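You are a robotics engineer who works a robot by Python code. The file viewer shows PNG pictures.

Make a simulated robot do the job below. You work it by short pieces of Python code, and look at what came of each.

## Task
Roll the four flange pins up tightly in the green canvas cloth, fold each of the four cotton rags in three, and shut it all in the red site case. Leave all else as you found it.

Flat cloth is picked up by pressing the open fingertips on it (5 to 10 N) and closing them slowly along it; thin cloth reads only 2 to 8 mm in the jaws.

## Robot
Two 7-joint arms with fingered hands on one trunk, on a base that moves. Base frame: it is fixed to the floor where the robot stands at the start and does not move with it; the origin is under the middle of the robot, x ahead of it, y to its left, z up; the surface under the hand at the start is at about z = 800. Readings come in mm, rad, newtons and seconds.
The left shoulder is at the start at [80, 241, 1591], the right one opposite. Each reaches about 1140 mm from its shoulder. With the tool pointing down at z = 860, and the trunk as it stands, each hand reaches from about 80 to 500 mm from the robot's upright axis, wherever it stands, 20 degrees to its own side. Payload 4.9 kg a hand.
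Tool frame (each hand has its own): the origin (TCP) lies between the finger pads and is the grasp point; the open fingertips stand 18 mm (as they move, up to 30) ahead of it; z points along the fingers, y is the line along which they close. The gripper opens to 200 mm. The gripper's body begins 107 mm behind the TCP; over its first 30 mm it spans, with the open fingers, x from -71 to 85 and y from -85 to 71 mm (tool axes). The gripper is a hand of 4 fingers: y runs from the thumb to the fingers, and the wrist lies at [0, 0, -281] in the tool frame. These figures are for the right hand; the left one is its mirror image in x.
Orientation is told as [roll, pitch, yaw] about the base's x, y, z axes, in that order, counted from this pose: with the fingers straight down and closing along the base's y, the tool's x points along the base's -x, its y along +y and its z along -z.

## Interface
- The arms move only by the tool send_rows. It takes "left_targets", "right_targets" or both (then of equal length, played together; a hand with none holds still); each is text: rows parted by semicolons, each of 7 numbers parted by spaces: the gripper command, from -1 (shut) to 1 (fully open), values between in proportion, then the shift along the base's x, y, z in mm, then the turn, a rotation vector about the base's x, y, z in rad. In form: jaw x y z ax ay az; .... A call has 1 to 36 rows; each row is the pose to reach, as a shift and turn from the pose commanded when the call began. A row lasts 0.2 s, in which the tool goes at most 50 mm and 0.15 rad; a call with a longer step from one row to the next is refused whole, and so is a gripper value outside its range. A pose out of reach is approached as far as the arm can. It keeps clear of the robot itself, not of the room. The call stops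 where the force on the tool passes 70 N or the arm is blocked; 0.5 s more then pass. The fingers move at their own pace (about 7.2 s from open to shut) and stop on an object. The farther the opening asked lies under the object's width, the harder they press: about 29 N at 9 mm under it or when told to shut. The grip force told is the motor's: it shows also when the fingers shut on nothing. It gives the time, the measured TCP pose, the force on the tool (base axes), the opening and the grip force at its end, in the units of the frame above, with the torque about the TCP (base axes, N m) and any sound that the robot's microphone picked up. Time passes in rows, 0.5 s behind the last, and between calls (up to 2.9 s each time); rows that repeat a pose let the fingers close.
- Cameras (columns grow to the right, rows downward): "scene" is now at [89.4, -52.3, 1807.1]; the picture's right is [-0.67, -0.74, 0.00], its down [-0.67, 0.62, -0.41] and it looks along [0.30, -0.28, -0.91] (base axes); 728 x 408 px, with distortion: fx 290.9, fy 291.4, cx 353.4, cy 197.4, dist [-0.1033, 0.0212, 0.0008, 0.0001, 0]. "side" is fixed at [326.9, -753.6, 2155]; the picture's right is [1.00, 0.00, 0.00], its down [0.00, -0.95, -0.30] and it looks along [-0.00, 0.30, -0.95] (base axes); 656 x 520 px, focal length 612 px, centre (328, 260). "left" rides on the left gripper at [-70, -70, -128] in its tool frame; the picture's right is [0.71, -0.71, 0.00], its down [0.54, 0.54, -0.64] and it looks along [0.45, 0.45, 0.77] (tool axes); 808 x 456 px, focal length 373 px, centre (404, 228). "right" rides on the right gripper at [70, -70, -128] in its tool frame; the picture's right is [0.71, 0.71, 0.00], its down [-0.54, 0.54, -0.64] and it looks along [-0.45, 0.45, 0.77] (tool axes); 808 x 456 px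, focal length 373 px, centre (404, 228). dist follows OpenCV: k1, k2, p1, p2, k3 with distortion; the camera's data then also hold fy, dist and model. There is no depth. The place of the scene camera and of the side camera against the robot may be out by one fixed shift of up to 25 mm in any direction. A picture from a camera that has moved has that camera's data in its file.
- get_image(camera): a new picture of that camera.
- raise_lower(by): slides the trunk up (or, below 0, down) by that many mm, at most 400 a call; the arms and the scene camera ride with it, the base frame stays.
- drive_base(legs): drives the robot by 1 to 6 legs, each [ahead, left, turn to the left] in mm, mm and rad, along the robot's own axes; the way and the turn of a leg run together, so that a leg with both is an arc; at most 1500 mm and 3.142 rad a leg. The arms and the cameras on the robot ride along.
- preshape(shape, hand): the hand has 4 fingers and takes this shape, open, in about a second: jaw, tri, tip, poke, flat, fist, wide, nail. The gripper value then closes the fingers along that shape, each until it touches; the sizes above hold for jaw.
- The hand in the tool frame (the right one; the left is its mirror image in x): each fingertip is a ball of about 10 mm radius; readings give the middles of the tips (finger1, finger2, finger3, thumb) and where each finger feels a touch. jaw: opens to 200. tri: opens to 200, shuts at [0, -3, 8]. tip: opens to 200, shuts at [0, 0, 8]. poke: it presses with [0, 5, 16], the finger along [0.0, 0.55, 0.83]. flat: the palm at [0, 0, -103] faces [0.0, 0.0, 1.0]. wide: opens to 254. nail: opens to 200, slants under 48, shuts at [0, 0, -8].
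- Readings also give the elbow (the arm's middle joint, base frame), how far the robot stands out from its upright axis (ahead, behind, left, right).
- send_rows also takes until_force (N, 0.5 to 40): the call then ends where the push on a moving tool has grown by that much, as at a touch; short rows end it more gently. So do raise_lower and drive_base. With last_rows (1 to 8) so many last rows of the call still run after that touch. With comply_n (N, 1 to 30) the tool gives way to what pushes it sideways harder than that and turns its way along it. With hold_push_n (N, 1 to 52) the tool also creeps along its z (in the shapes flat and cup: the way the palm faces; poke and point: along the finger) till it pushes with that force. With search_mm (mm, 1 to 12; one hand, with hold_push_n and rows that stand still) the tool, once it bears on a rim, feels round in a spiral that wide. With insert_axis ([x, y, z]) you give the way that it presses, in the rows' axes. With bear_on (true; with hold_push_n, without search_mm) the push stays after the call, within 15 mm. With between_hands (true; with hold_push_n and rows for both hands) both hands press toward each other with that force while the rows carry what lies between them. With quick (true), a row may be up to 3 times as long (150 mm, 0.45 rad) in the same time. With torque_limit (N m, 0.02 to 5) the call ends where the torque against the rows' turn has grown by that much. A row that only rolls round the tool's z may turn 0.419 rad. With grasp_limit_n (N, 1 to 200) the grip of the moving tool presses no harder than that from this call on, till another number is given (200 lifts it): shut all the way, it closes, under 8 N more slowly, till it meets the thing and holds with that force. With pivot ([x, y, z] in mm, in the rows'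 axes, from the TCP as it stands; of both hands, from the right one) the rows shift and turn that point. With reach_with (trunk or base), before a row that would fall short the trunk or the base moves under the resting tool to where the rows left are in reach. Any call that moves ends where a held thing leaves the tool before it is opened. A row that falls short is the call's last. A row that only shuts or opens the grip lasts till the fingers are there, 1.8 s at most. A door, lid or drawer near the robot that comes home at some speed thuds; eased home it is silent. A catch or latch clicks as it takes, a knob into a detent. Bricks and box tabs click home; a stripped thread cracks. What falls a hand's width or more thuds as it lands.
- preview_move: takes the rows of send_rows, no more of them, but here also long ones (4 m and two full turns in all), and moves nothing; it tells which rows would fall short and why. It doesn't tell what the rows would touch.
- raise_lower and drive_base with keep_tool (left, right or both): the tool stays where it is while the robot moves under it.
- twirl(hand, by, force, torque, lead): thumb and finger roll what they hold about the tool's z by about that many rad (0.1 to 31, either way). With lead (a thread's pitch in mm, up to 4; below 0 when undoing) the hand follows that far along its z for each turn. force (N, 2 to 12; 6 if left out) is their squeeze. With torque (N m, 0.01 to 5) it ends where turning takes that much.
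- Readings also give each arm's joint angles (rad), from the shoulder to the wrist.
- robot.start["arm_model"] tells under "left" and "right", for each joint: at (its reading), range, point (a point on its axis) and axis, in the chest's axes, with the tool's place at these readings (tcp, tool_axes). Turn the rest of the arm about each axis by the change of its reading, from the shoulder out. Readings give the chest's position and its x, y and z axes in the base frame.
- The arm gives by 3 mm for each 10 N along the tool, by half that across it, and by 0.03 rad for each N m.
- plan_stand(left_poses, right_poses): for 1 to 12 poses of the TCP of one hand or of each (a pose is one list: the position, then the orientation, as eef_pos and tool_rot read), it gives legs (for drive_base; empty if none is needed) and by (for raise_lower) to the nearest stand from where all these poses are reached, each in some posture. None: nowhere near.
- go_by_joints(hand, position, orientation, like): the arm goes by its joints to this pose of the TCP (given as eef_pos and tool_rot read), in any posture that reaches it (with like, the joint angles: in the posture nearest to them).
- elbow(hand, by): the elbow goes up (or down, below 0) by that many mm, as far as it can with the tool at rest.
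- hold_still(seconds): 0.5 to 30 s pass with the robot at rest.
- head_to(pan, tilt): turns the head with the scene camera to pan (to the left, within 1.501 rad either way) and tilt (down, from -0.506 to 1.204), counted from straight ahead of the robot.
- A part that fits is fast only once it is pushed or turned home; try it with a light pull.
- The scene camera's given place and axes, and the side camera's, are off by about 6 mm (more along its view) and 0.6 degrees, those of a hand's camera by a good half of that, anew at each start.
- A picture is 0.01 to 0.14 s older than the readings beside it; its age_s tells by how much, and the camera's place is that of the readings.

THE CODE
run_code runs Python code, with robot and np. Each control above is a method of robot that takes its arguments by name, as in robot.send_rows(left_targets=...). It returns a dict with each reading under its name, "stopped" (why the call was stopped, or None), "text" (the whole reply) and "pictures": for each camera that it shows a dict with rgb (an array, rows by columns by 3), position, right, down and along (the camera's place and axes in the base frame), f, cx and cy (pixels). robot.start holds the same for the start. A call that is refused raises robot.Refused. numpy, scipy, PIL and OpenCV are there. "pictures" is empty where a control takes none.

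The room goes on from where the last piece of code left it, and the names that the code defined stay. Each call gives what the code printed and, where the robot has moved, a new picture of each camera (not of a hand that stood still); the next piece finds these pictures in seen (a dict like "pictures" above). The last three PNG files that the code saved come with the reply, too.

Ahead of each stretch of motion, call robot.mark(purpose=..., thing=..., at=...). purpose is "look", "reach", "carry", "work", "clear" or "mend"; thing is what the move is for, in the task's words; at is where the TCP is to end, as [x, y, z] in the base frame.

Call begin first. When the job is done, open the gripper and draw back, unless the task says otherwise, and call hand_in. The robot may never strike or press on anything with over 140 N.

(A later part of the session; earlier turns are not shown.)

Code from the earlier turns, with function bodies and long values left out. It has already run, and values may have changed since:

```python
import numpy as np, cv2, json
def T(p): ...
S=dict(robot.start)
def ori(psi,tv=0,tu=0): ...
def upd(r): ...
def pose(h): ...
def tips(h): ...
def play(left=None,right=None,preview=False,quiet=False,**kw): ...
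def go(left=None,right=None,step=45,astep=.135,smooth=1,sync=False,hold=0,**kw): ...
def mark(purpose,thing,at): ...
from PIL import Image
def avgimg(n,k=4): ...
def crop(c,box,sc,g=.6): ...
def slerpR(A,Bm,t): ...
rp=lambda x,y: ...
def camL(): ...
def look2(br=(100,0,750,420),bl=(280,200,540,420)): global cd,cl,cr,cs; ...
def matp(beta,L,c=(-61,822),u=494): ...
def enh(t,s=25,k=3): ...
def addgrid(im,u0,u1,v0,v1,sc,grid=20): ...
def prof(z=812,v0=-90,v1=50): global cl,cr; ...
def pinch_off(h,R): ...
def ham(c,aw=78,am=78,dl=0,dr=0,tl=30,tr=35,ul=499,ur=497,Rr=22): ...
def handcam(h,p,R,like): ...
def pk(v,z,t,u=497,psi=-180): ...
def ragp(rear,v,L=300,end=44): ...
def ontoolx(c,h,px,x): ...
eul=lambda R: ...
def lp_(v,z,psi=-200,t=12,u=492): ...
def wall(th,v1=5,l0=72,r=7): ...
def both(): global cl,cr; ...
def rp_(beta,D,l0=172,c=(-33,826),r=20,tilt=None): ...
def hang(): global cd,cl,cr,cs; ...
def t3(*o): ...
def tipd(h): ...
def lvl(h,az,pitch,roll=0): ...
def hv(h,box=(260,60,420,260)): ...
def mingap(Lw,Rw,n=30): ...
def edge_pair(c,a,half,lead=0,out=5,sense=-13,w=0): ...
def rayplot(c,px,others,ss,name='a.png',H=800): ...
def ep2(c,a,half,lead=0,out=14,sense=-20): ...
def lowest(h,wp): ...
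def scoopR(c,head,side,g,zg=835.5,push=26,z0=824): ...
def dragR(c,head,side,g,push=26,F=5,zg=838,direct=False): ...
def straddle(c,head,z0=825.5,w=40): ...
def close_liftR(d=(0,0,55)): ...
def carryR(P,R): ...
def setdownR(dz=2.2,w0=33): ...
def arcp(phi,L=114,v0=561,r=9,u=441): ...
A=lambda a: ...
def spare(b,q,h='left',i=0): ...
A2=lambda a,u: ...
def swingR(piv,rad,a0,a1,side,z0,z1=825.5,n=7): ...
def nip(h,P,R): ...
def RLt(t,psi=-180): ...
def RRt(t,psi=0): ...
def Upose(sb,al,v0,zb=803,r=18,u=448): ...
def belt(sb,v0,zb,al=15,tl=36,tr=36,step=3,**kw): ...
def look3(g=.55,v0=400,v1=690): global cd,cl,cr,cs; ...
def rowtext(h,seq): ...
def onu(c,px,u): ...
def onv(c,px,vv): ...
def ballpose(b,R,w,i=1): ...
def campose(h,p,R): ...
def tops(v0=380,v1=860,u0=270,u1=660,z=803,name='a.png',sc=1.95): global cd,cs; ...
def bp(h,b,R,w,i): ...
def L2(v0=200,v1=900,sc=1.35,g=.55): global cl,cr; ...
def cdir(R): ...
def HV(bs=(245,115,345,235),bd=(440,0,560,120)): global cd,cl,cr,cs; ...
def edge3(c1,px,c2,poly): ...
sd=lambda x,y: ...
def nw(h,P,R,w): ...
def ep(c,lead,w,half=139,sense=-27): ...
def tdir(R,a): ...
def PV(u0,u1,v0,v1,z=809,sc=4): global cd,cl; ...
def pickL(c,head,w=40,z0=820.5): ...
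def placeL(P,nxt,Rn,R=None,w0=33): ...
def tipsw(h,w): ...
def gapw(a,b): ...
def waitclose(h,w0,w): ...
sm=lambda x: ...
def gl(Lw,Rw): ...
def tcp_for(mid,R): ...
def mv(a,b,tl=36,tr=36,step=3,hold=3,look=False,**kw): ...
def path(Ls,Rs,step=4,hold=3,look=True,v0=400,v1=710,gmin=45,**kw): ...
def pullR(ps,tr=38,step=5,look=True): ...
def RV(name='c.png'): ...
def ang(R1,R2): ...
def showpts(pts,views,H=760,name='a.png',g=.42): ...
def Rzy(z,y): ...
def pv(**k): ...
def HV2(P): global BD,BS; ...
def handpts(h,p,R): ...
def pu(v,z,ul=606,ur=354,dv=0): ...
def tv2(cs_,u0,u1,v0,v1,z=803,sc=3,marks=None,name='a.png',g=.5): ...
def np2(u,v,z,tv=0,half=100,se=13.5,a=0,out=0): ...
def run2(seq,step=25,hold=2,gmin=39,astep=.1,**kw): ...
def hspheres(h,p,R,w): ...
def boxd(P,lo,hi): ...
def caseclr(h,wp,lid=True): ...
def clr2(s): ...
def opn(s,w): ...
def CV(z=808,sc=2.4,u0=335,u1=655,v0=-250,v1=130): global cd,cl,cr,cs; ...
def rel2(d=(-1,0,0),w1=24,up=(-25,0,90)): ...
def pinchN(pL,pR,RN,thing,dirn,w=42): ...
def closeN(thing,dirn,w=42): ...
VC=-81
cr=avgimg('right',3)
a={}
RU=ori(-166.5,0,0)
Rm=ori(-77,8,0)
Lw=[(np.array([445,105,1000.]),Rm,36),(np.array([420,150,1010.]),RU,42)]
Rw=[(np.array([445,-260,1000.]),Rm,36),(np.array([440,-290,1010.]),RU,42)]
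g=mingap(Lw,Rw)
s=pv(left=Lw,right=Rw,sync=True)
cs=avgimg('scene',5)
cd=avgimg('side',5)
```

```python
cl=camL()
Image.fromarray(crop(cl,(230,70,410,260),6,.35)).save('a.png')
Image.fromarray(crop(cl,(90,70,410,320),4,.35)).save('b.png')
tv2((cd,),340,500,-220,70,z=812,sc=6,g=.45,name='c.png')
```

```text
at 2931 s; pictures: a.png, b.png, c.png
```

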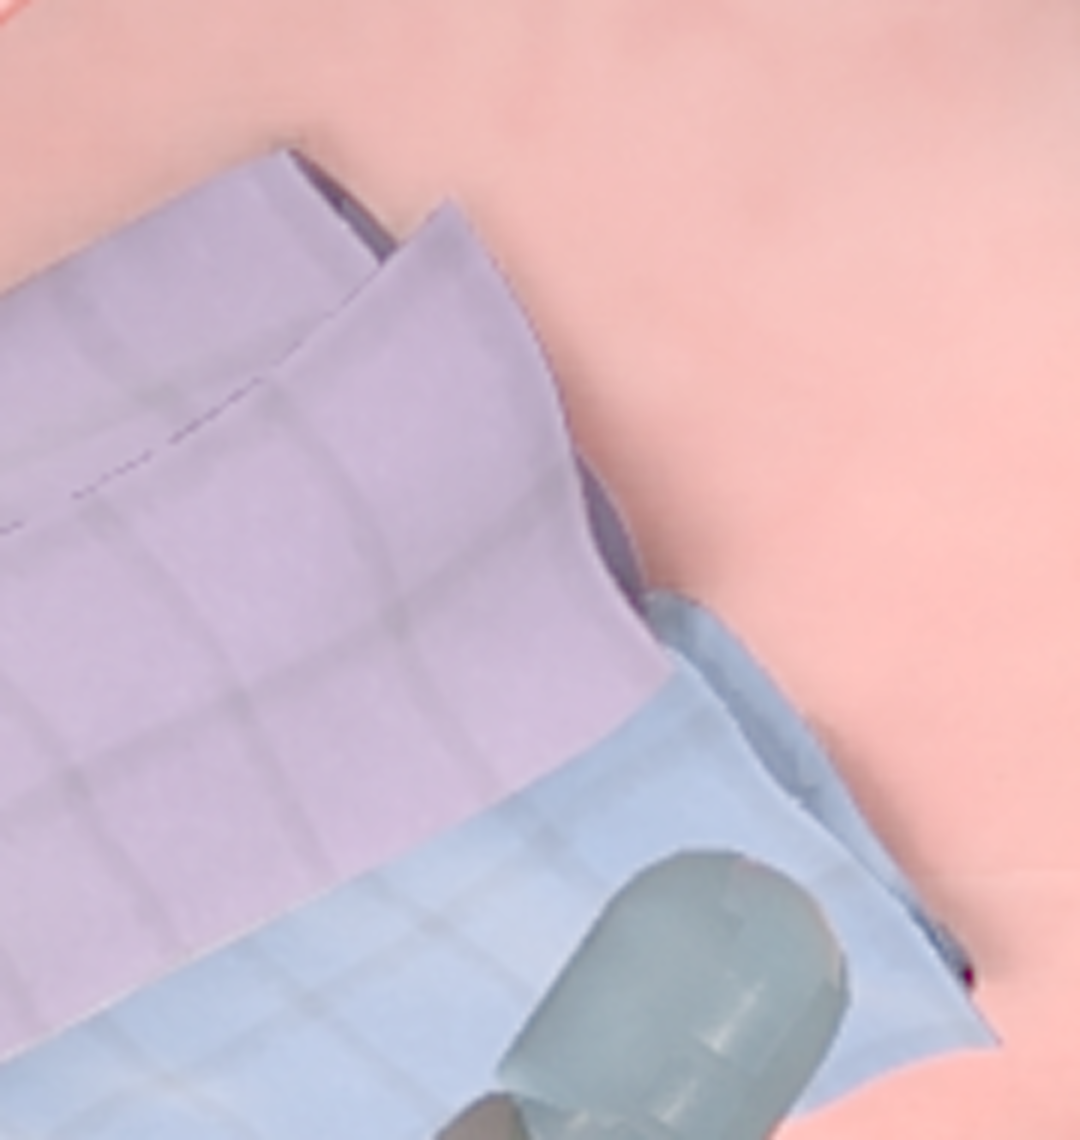

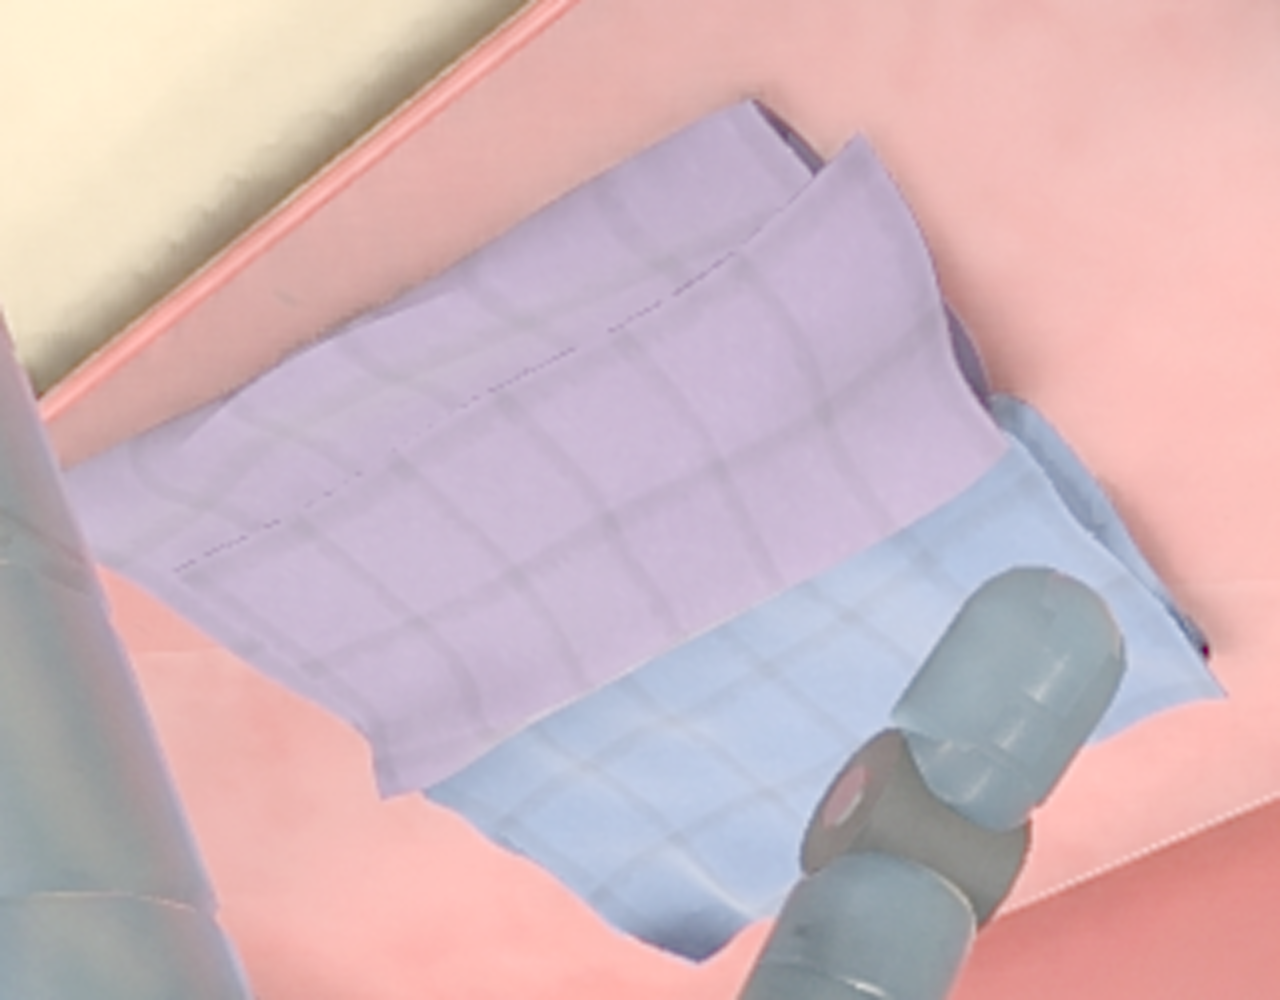

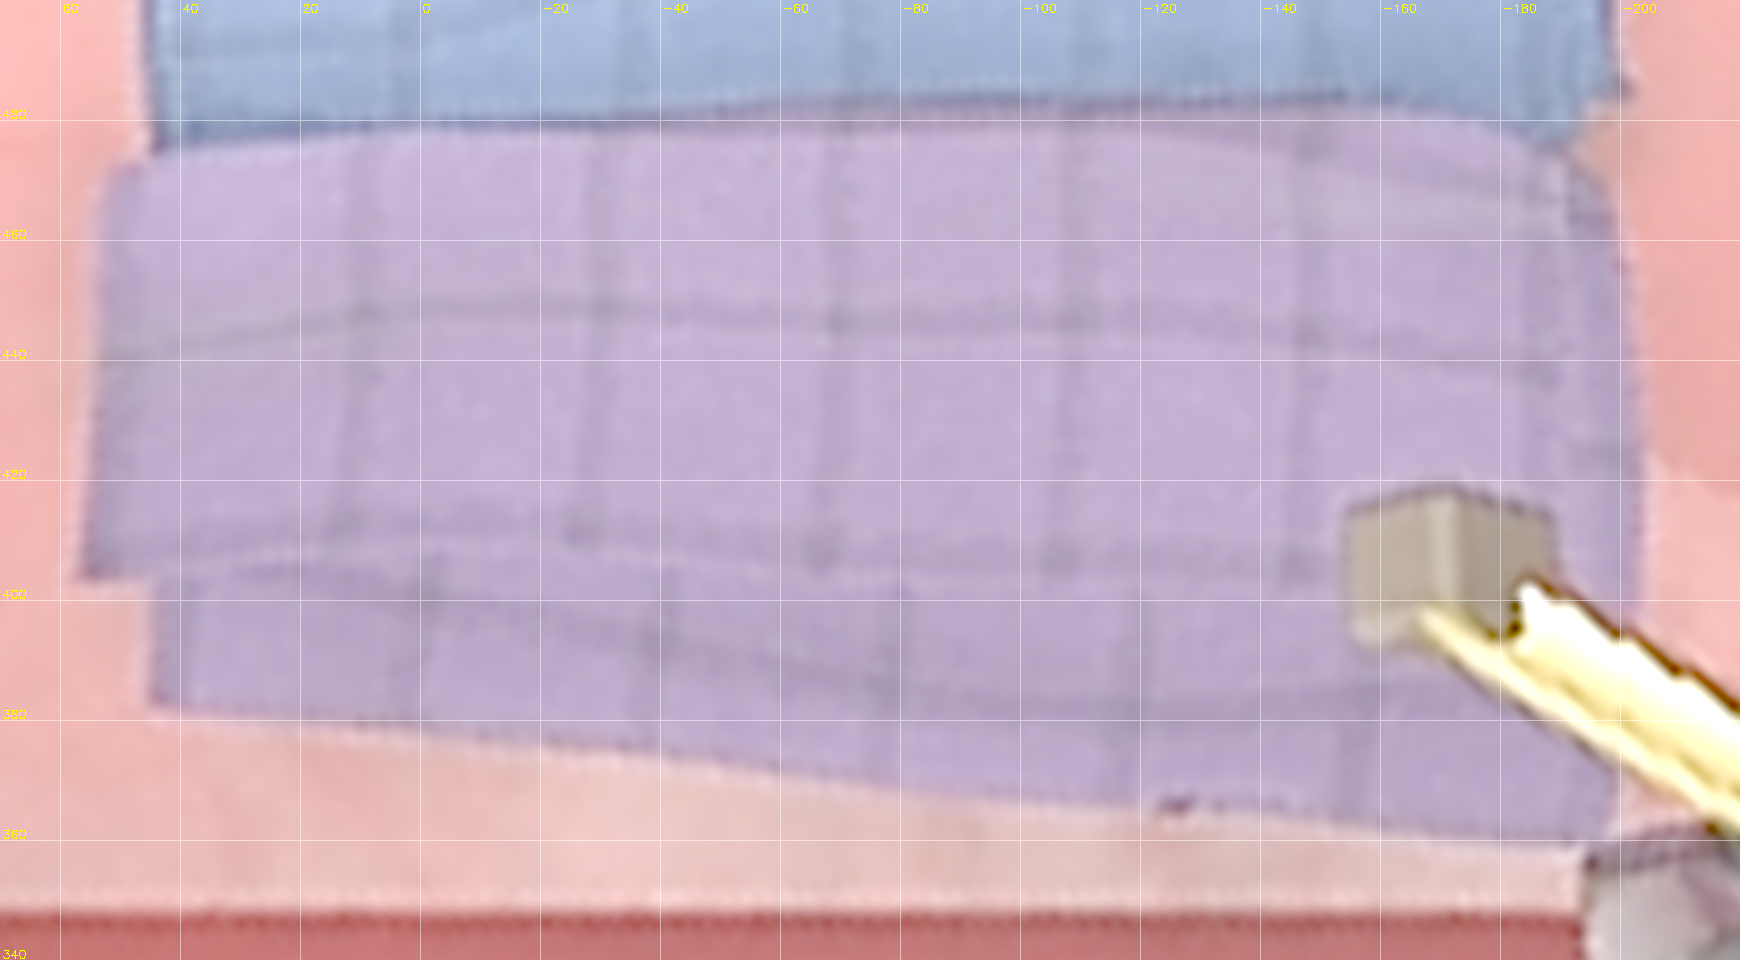

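```python
mark('mend','purple cotton rag',T(pose('right')[0]))
r=robot.elbow(hand='right',by=-260);upd(r)
print(r['text'][:300]);print(T(np.array(S['right_elbow'])),S['right_joint angles'])
```

```text
time: 2934.2
left_eef_pos: [396.6, -203.6, 1010.2]
left_tool_rot: [0.003, 0.002, 2.564]
left_force: [0.7, 1.4, -2.3]
left_wrist_torque: [-0.06, 0.21, 0.33]
left_width: 40.9
left_grasp_force: 0.1
left_shape: tip
left_fingertips: [[-146.9, 0.3, -13.0], [-0.3, 31.2, 8.7], [145.7, 0.1, -13.0], [-0.4, -3
[  46.3 -326.1 1157. ] [-1.491, 0.11, 1.325, 1.977, -0.119, -2.0, 1.414]
at 2934 s; pictures: scene, side
```

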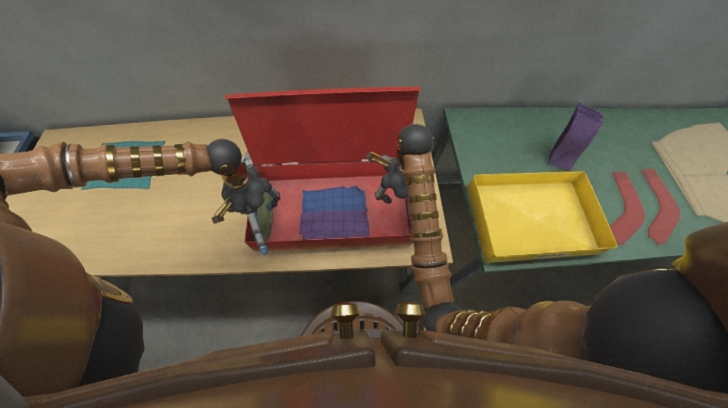

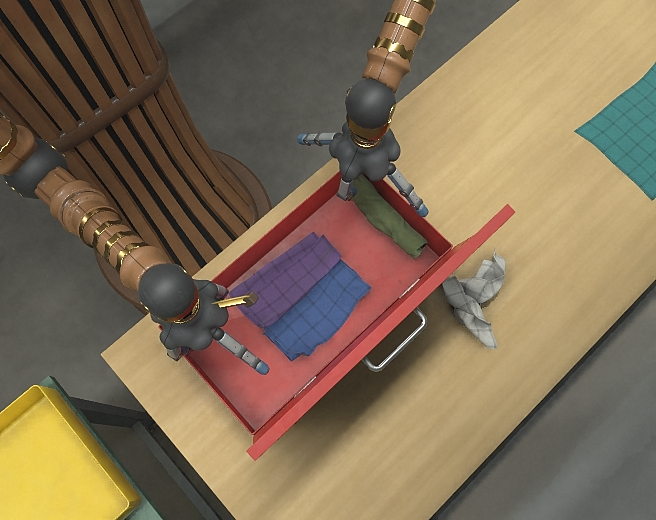

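```python
def bb(u,zl,zr,tv,vl=23,vr=-173,w=8,ur=None):
    R=ori(-76.5,tv,0);return bp('left',(u,vl,zl),R,w,1),bp('right',(ur or u,vr,zr),R,w,1)
for a_ in [(465,824,821,15),(440,824,821,22),(418,823,821,30)]:print(clr2(bb(*a_)))
Rm=ori(-77,8,0)
Lw=[(np.array([440,105,995.]),Rm,20),bb(466,945,945,12)[0],bb(466,846,843,15)[0]]
Rw=[(np.array([445,-260,995.]),Rm,20),bb(466,945,945,12)[1],bb(466,846,843,15)[1]]
g=mingap(Lw,Rw);s=pv(left=Lw,right=Rw,sync=True);print(min(g),s,clr2((Lw[1],Rw[1])))
assert min(g)[0]>=39 and s=='OK'
mark('mend','purple cotton rag',(458,-175,830))
r=go(left=Lw,right=Rw,sync=True,step=30,astep=.13,quiet=True)
F0={h:T(np.array(S[h+'_force'])) for h in ('left','right')}
s_=bb(465,825,822,15)
r=go(left=[s_[0]],right=[s_[1]],sync=True,step=6,hold=3,quiet=True)
print(F0,{h:T(np.array(S[h+'_mean force'])) for h in F0},tips('left').round().tolist(),tips('right').round().tolist(),S.get('left_touch'),T(np.array(S['right_elbow'])))
CV()
```

```text
{'roll': -2, 'floor': 6, 'right': 15}
{'roll': 3, 'floor': 6, 'right': 15}
{'floor': 6, 'roll': 7, 'front': 9}
(43, 195) OK {'right': 46, 'left': 73, 'front': 86}
{'left': array([-0.8,  1.3, -1.1]), 'right': array([-0.5, -1.3, -0.4])} {'left': array([-0.2,  1.9, -1.3]), 'right': array([-0.1, -0.2, -0.3])} [[491.0, -123.0, 840.0], [464.0, 23.0, 825.0], [424.0, 162.0, 857.0], [439.0, 17.0, 832.0]] [[425.0, -35.0, 854.0], [464.0, -174.0, 822.0], [490.0, -317.0, 835.0], [439.0, -180.0, 829.0]] [None, None, [117.3, 0.0, 13.8], None] [ 121.6 -200.6 1207. ]
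at 2941 s; pictures: scene, right, left, side, a.png, b.png
```

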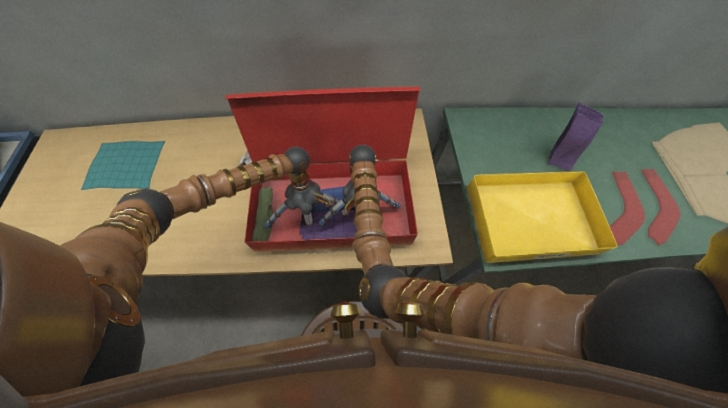

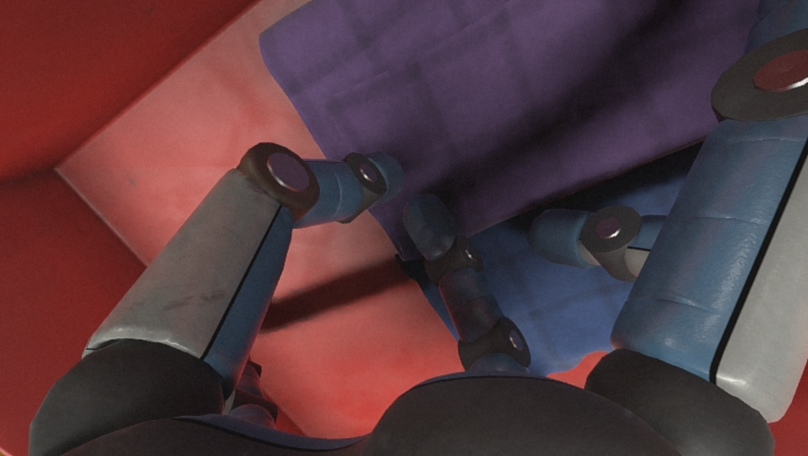

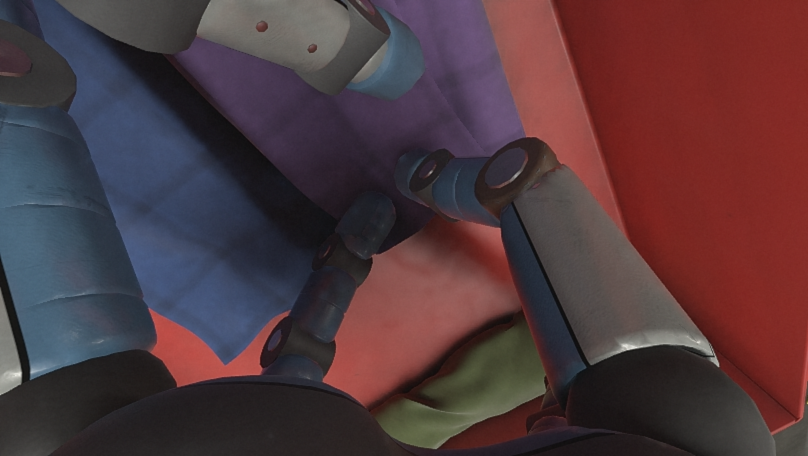

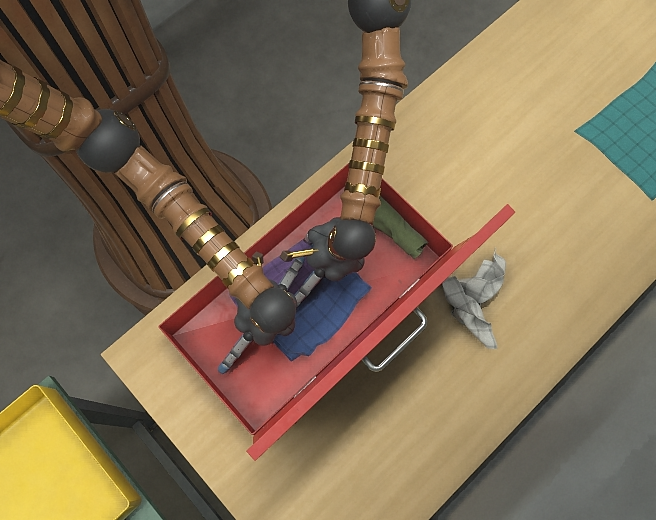

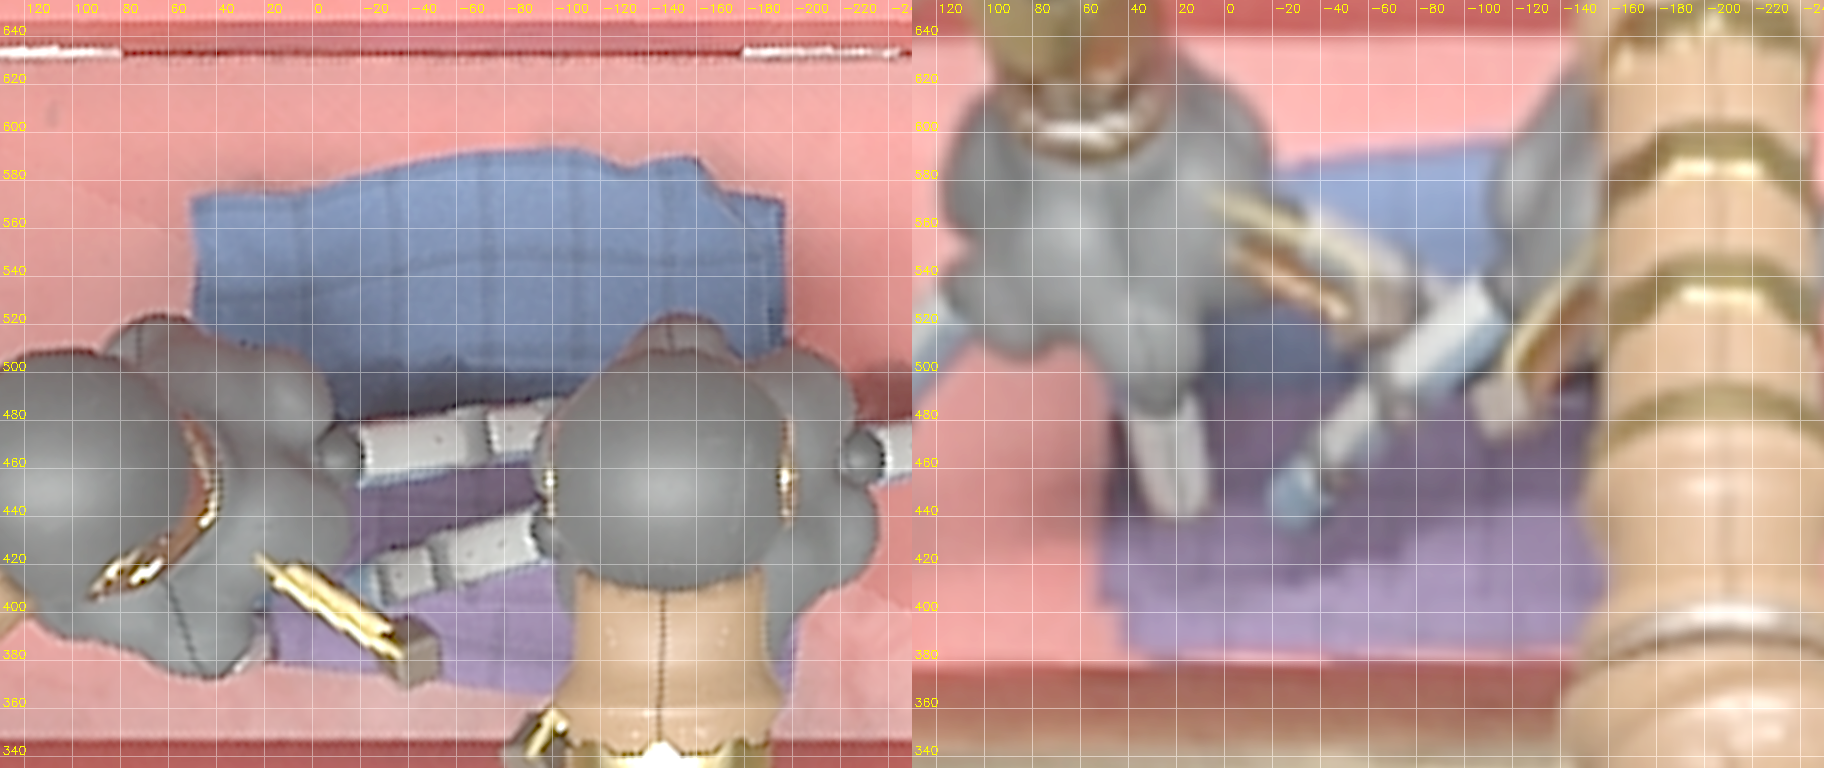

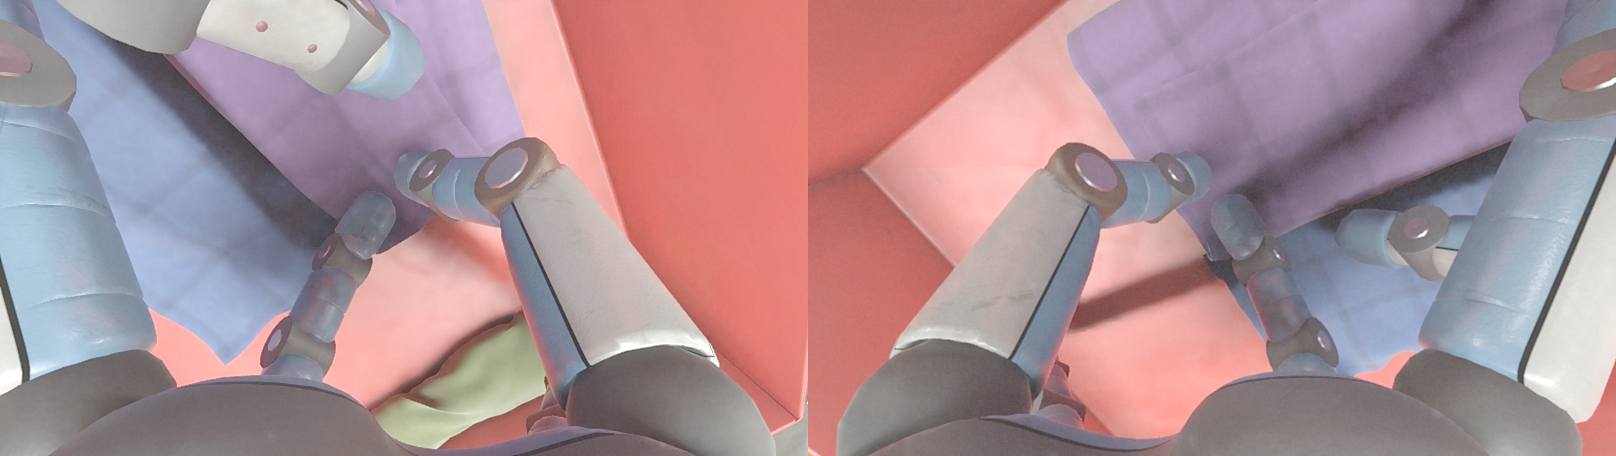

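```python
def dr(seq,step=4):
    r=go(left=[s[0] for s in seq],right=[s[1] for s in seq],sync=True,step=step,hold=3,quiet=True)
    print({h:T(np.array(S[h+'_mean force'])).round(1) for h in F0},tips('left')[1].round(1),tips('right')[1].round(1))
    global cl,cr,cd
    cl=camL();cr=avgimg('right',3);cd=avgimg('side',4)
    tv2((cl,cr),340,500,-230,70,z=811,sc=3.1,g=.4)
cl0,cr0=cl,cr
tv2((cl0,cr0),340,500,-230,70,z=811,sc=3.1,g=.4,name='b.png')
dr([bb(463,823,820.5,15),bb(451,823,820.5,18)])
```

```text
{'left': array([-0.6,  1.1, -1.8]), 'right': array([-0.4, -0.9, -1.6])} [451.8  23.4 822.5] [ 450.8 -173.4  821.7]
at 2943 s; pictures: scene, right, left, side, b.png, a.png
```

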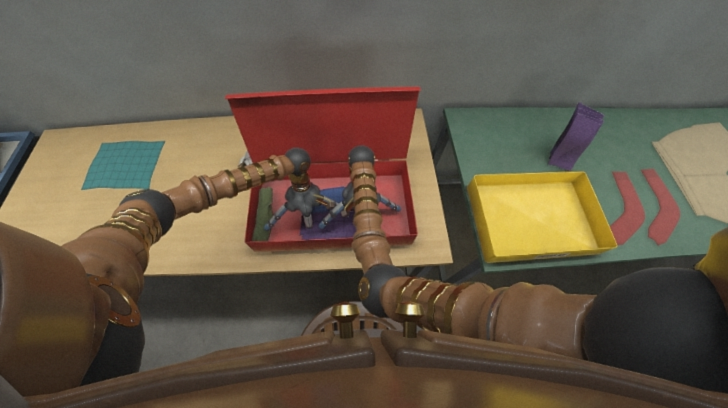

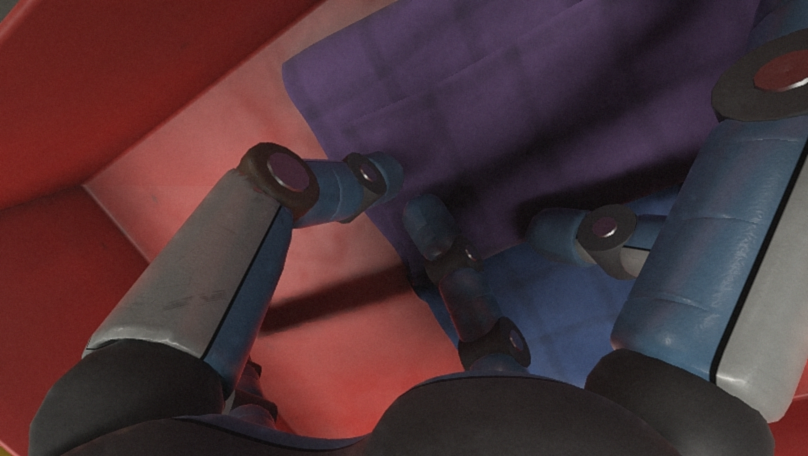

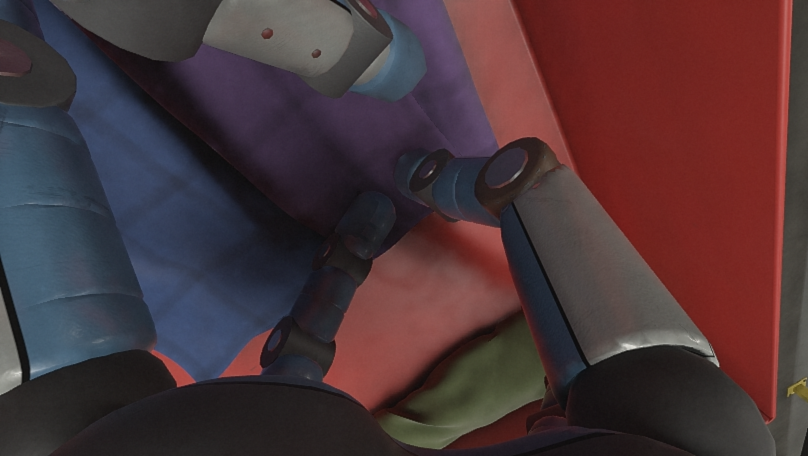

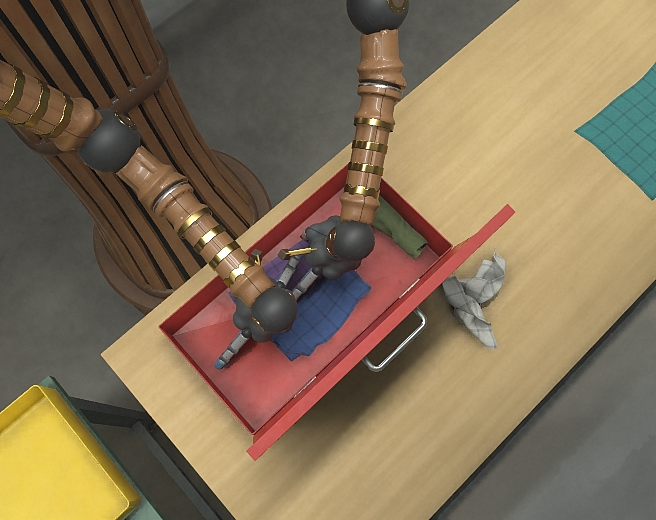

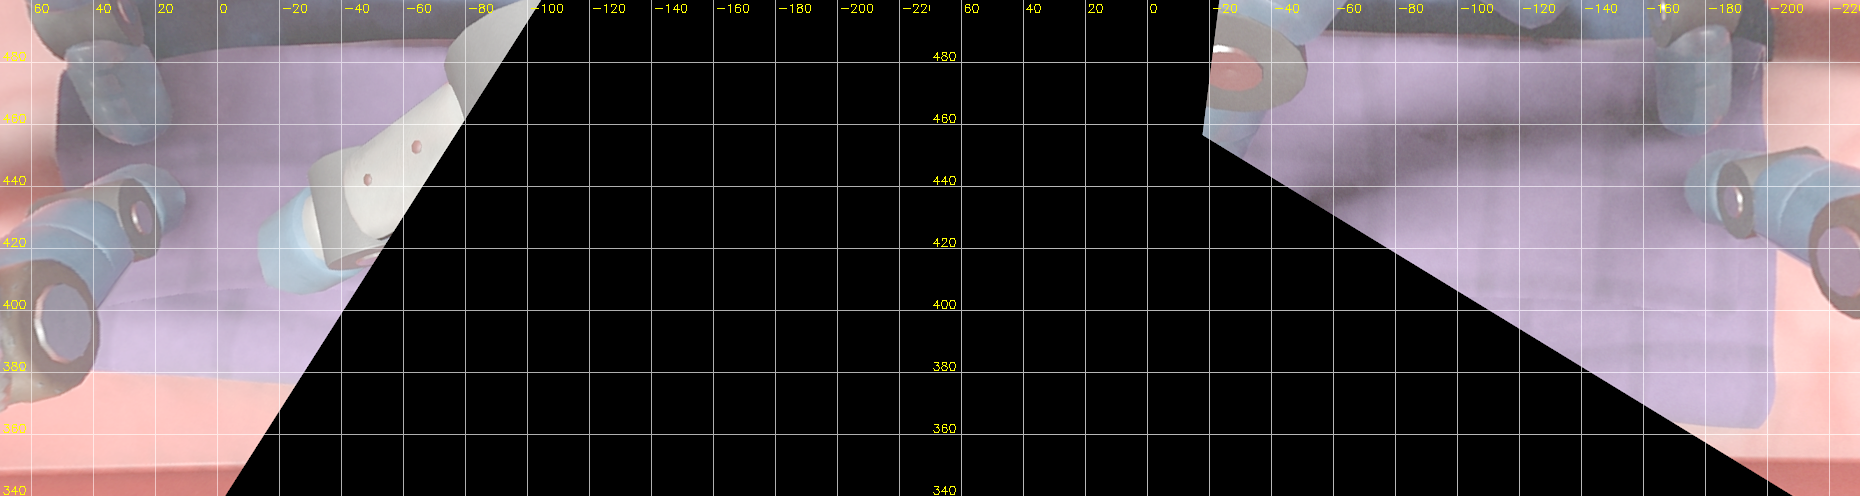

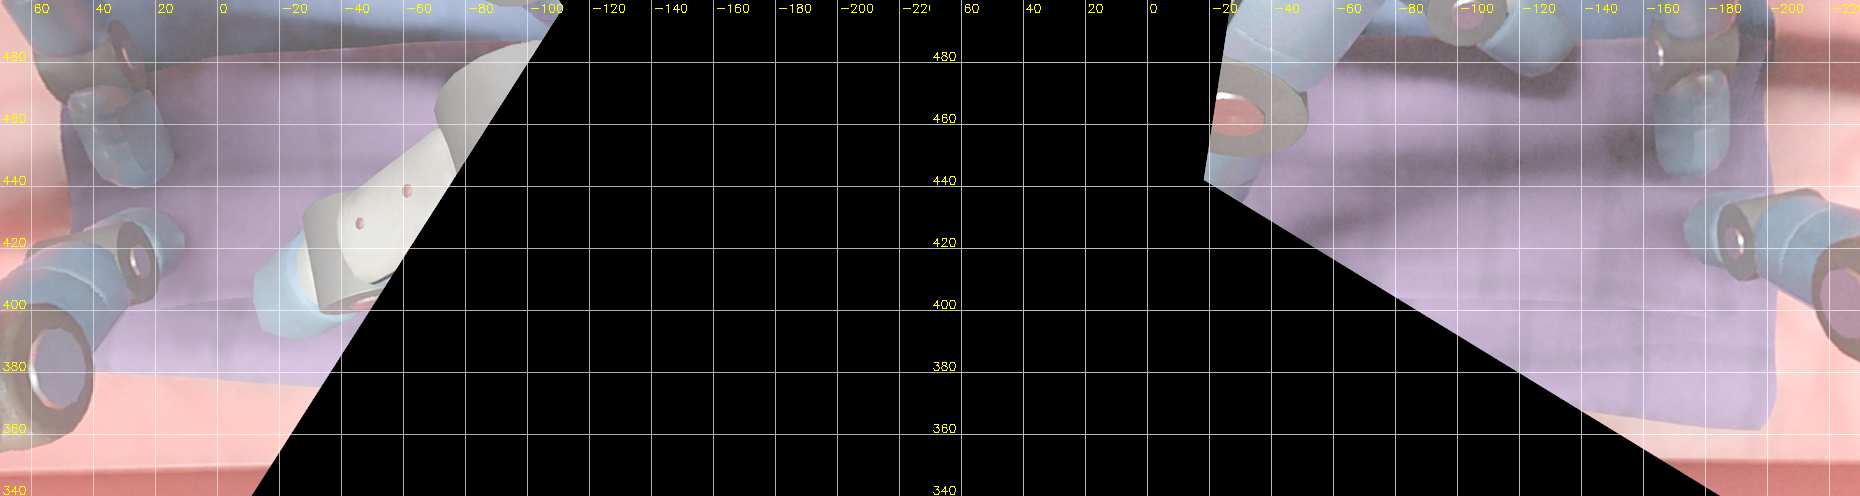

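```python
dr([bb(451,819.5,817,18),bb(439,819.5,817,22)],step=3)
```

```text
{'left': array([-1.6,  1.5, -1.4]), 'right': array([ 0.4,  0.3, -0.5])} [439.   22.7 818.6] [ 438.3 -172.1  816.9]
at 2945 s; pictures: scene, right, left, side, a.png
```

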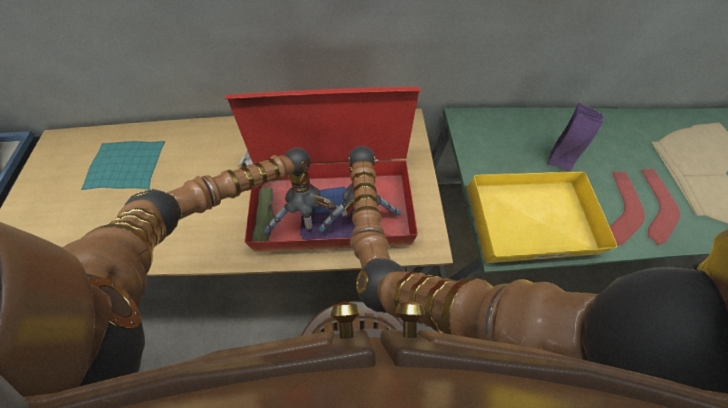

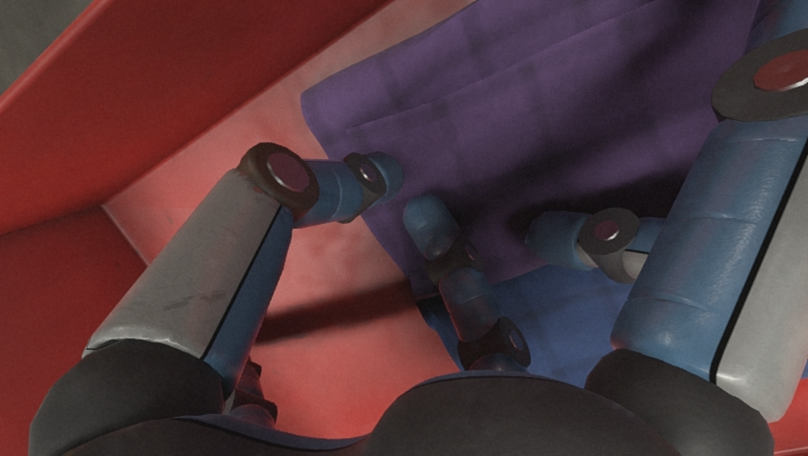

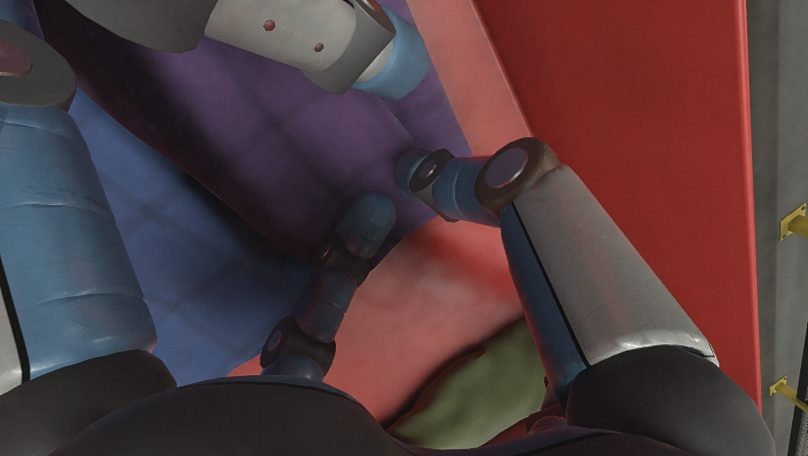

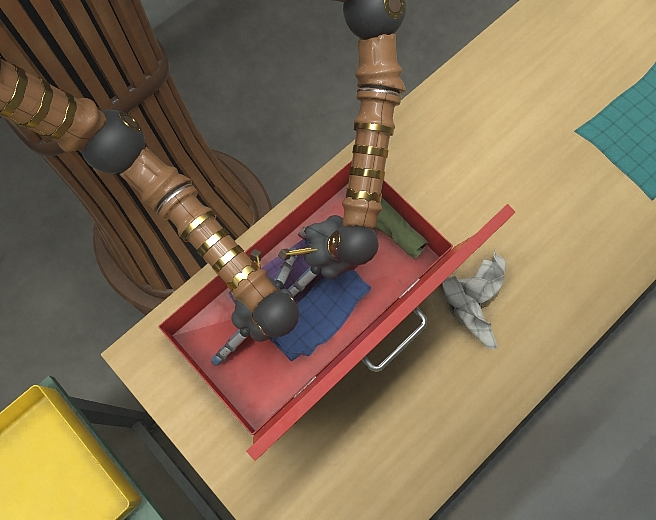

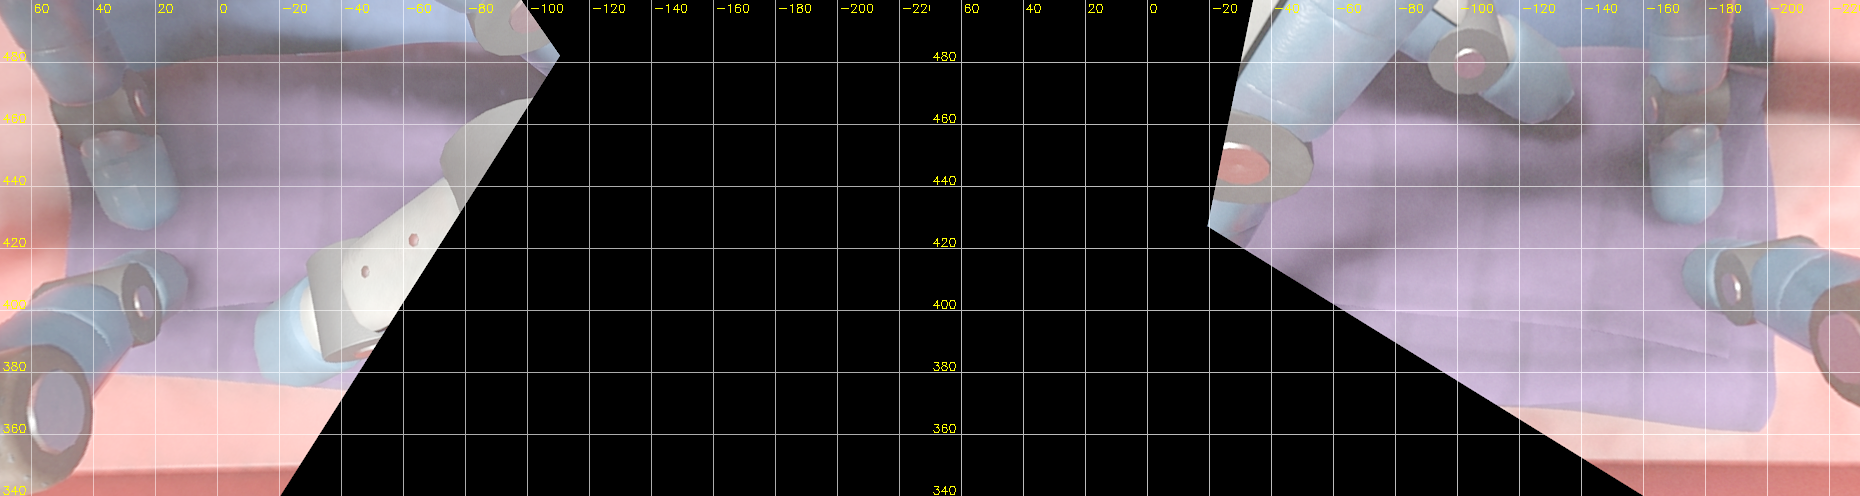

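```python
print(clr2(bb(419,816,816.7,29)))
dr([bb(439,815.8,816.7,22),bb(419,815.8,816.7,29)],step=3)
```

```text
{'roll': -1, 'floor': 1, 'front': 9}
{'left': array([0.7, 0.3, 0.9]), 'right': array([ 0.8, -1. ,  0.1])} [418.8  23.  816.1] [ 419.8 -172.5  816.5]
at 2948 s; pictures: scene, right, left, side, a.png
```

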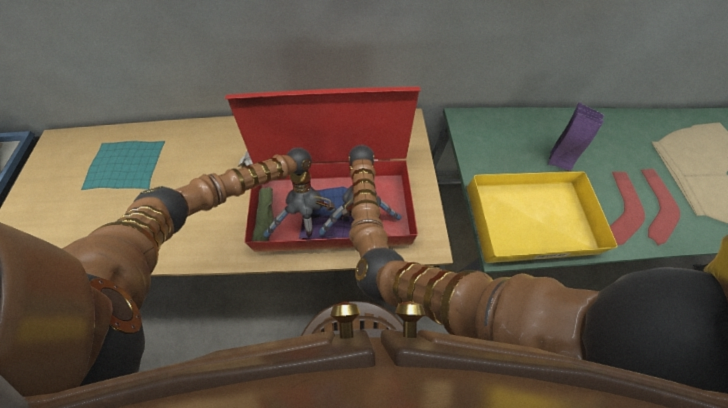

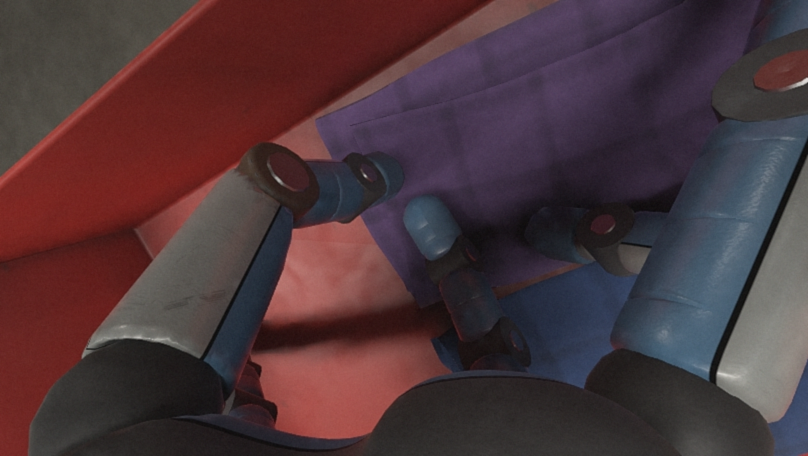

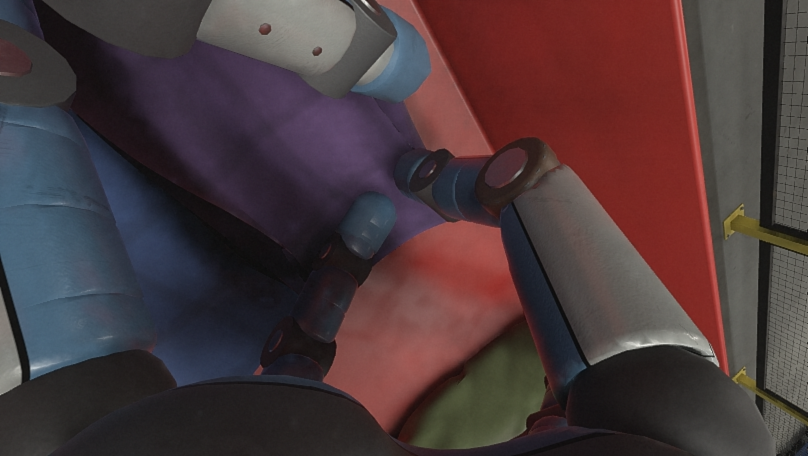

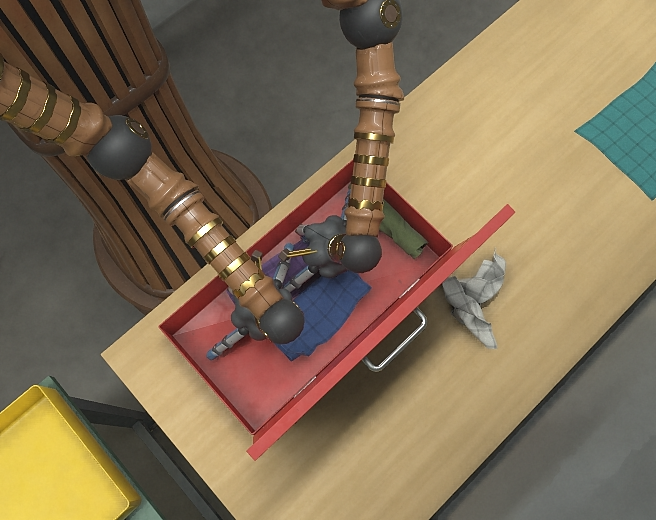

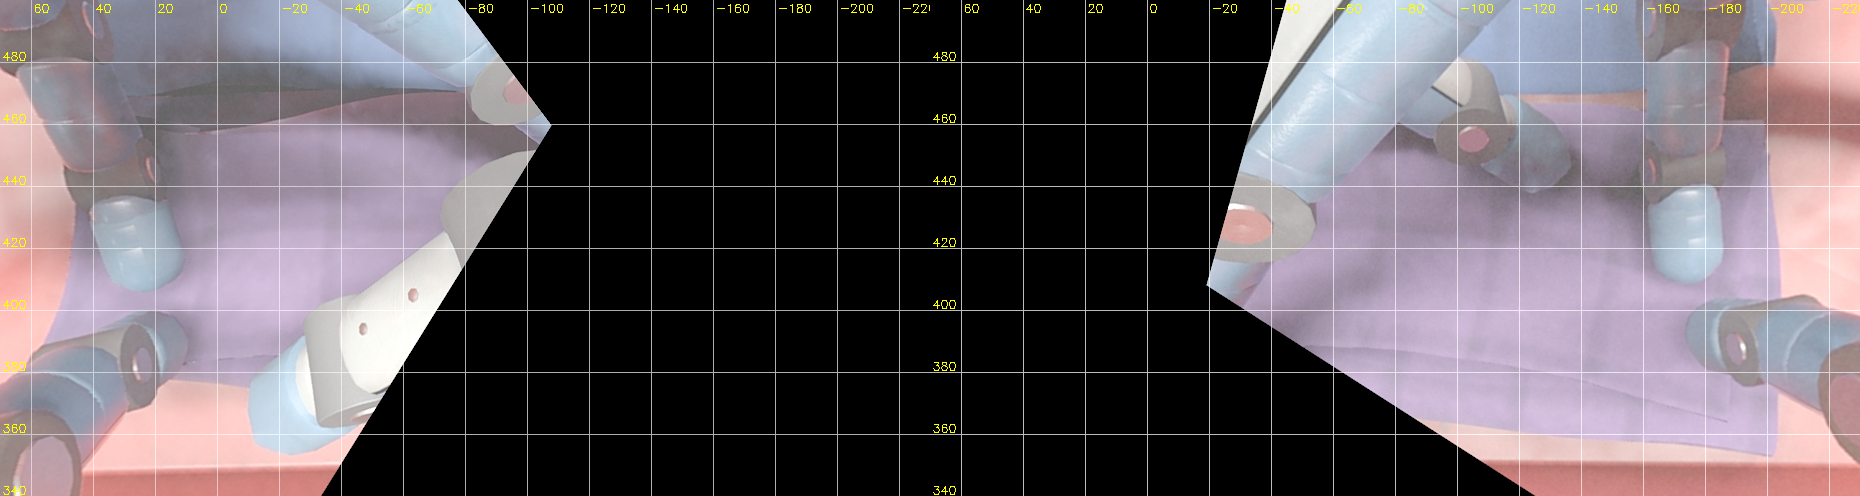

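```python
RN=ori(-76.5,0,0)
pL=(441,18);pR=(441,-177)
hov=((np.array([*pL,856.]),RN,32),(np.array([*pR,856.]),RN,32))
print(clr2(hov),clr2(((np.array([*pL,824.]),RN,32),(np.array([*pR,824.]),RN,32))))
seq=[bb(421,835,835,28),bb(450,846,846,12,w=22),hov]
print([clr2(s) for s in seq])
Lw=[s[0] for s in seq];Rw=[s[1] for s in seq];print(min(mingap(Lw,Rw)),pv(left=Lw,right=Rw,sync=True))
```

```text
{'front': 0, 'roll': 10, 'right': 14} {'roll': -11, 'front': 0, 'floor': 1}
[{'front': 13, 'right': 15, 'roll': 18}, {'front': 7, 'right': 13, 'roll': 19}, {'front': 0, 'roll': 10, 'right': 14}]
(40, 194) OK
at 2948 s; pictures: scene, side
```

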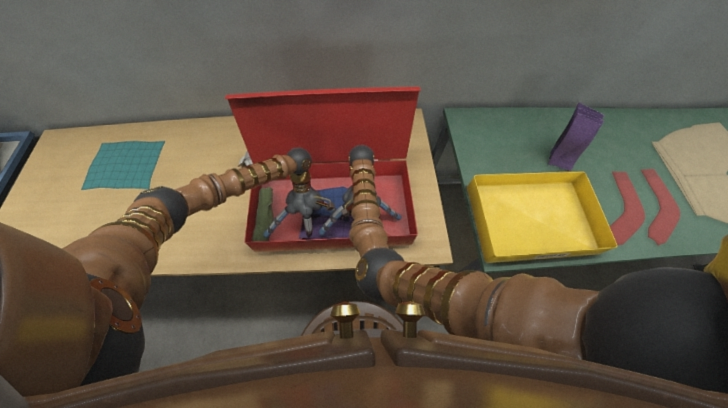

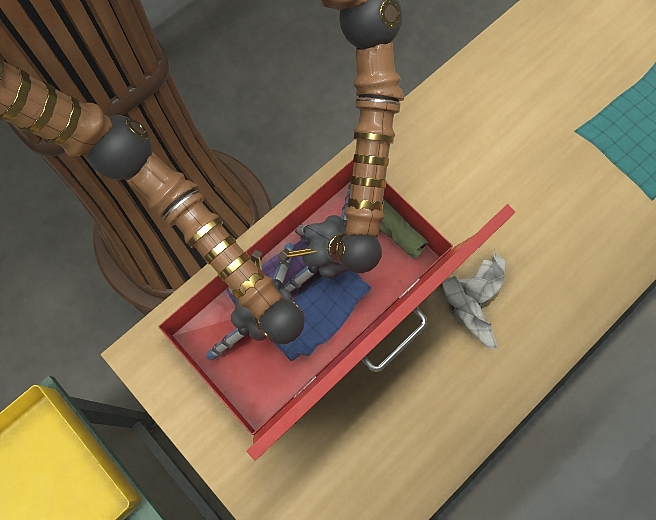

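```python
CV()
```

```text
at 2948 s; pictures: a.png, b.png
```

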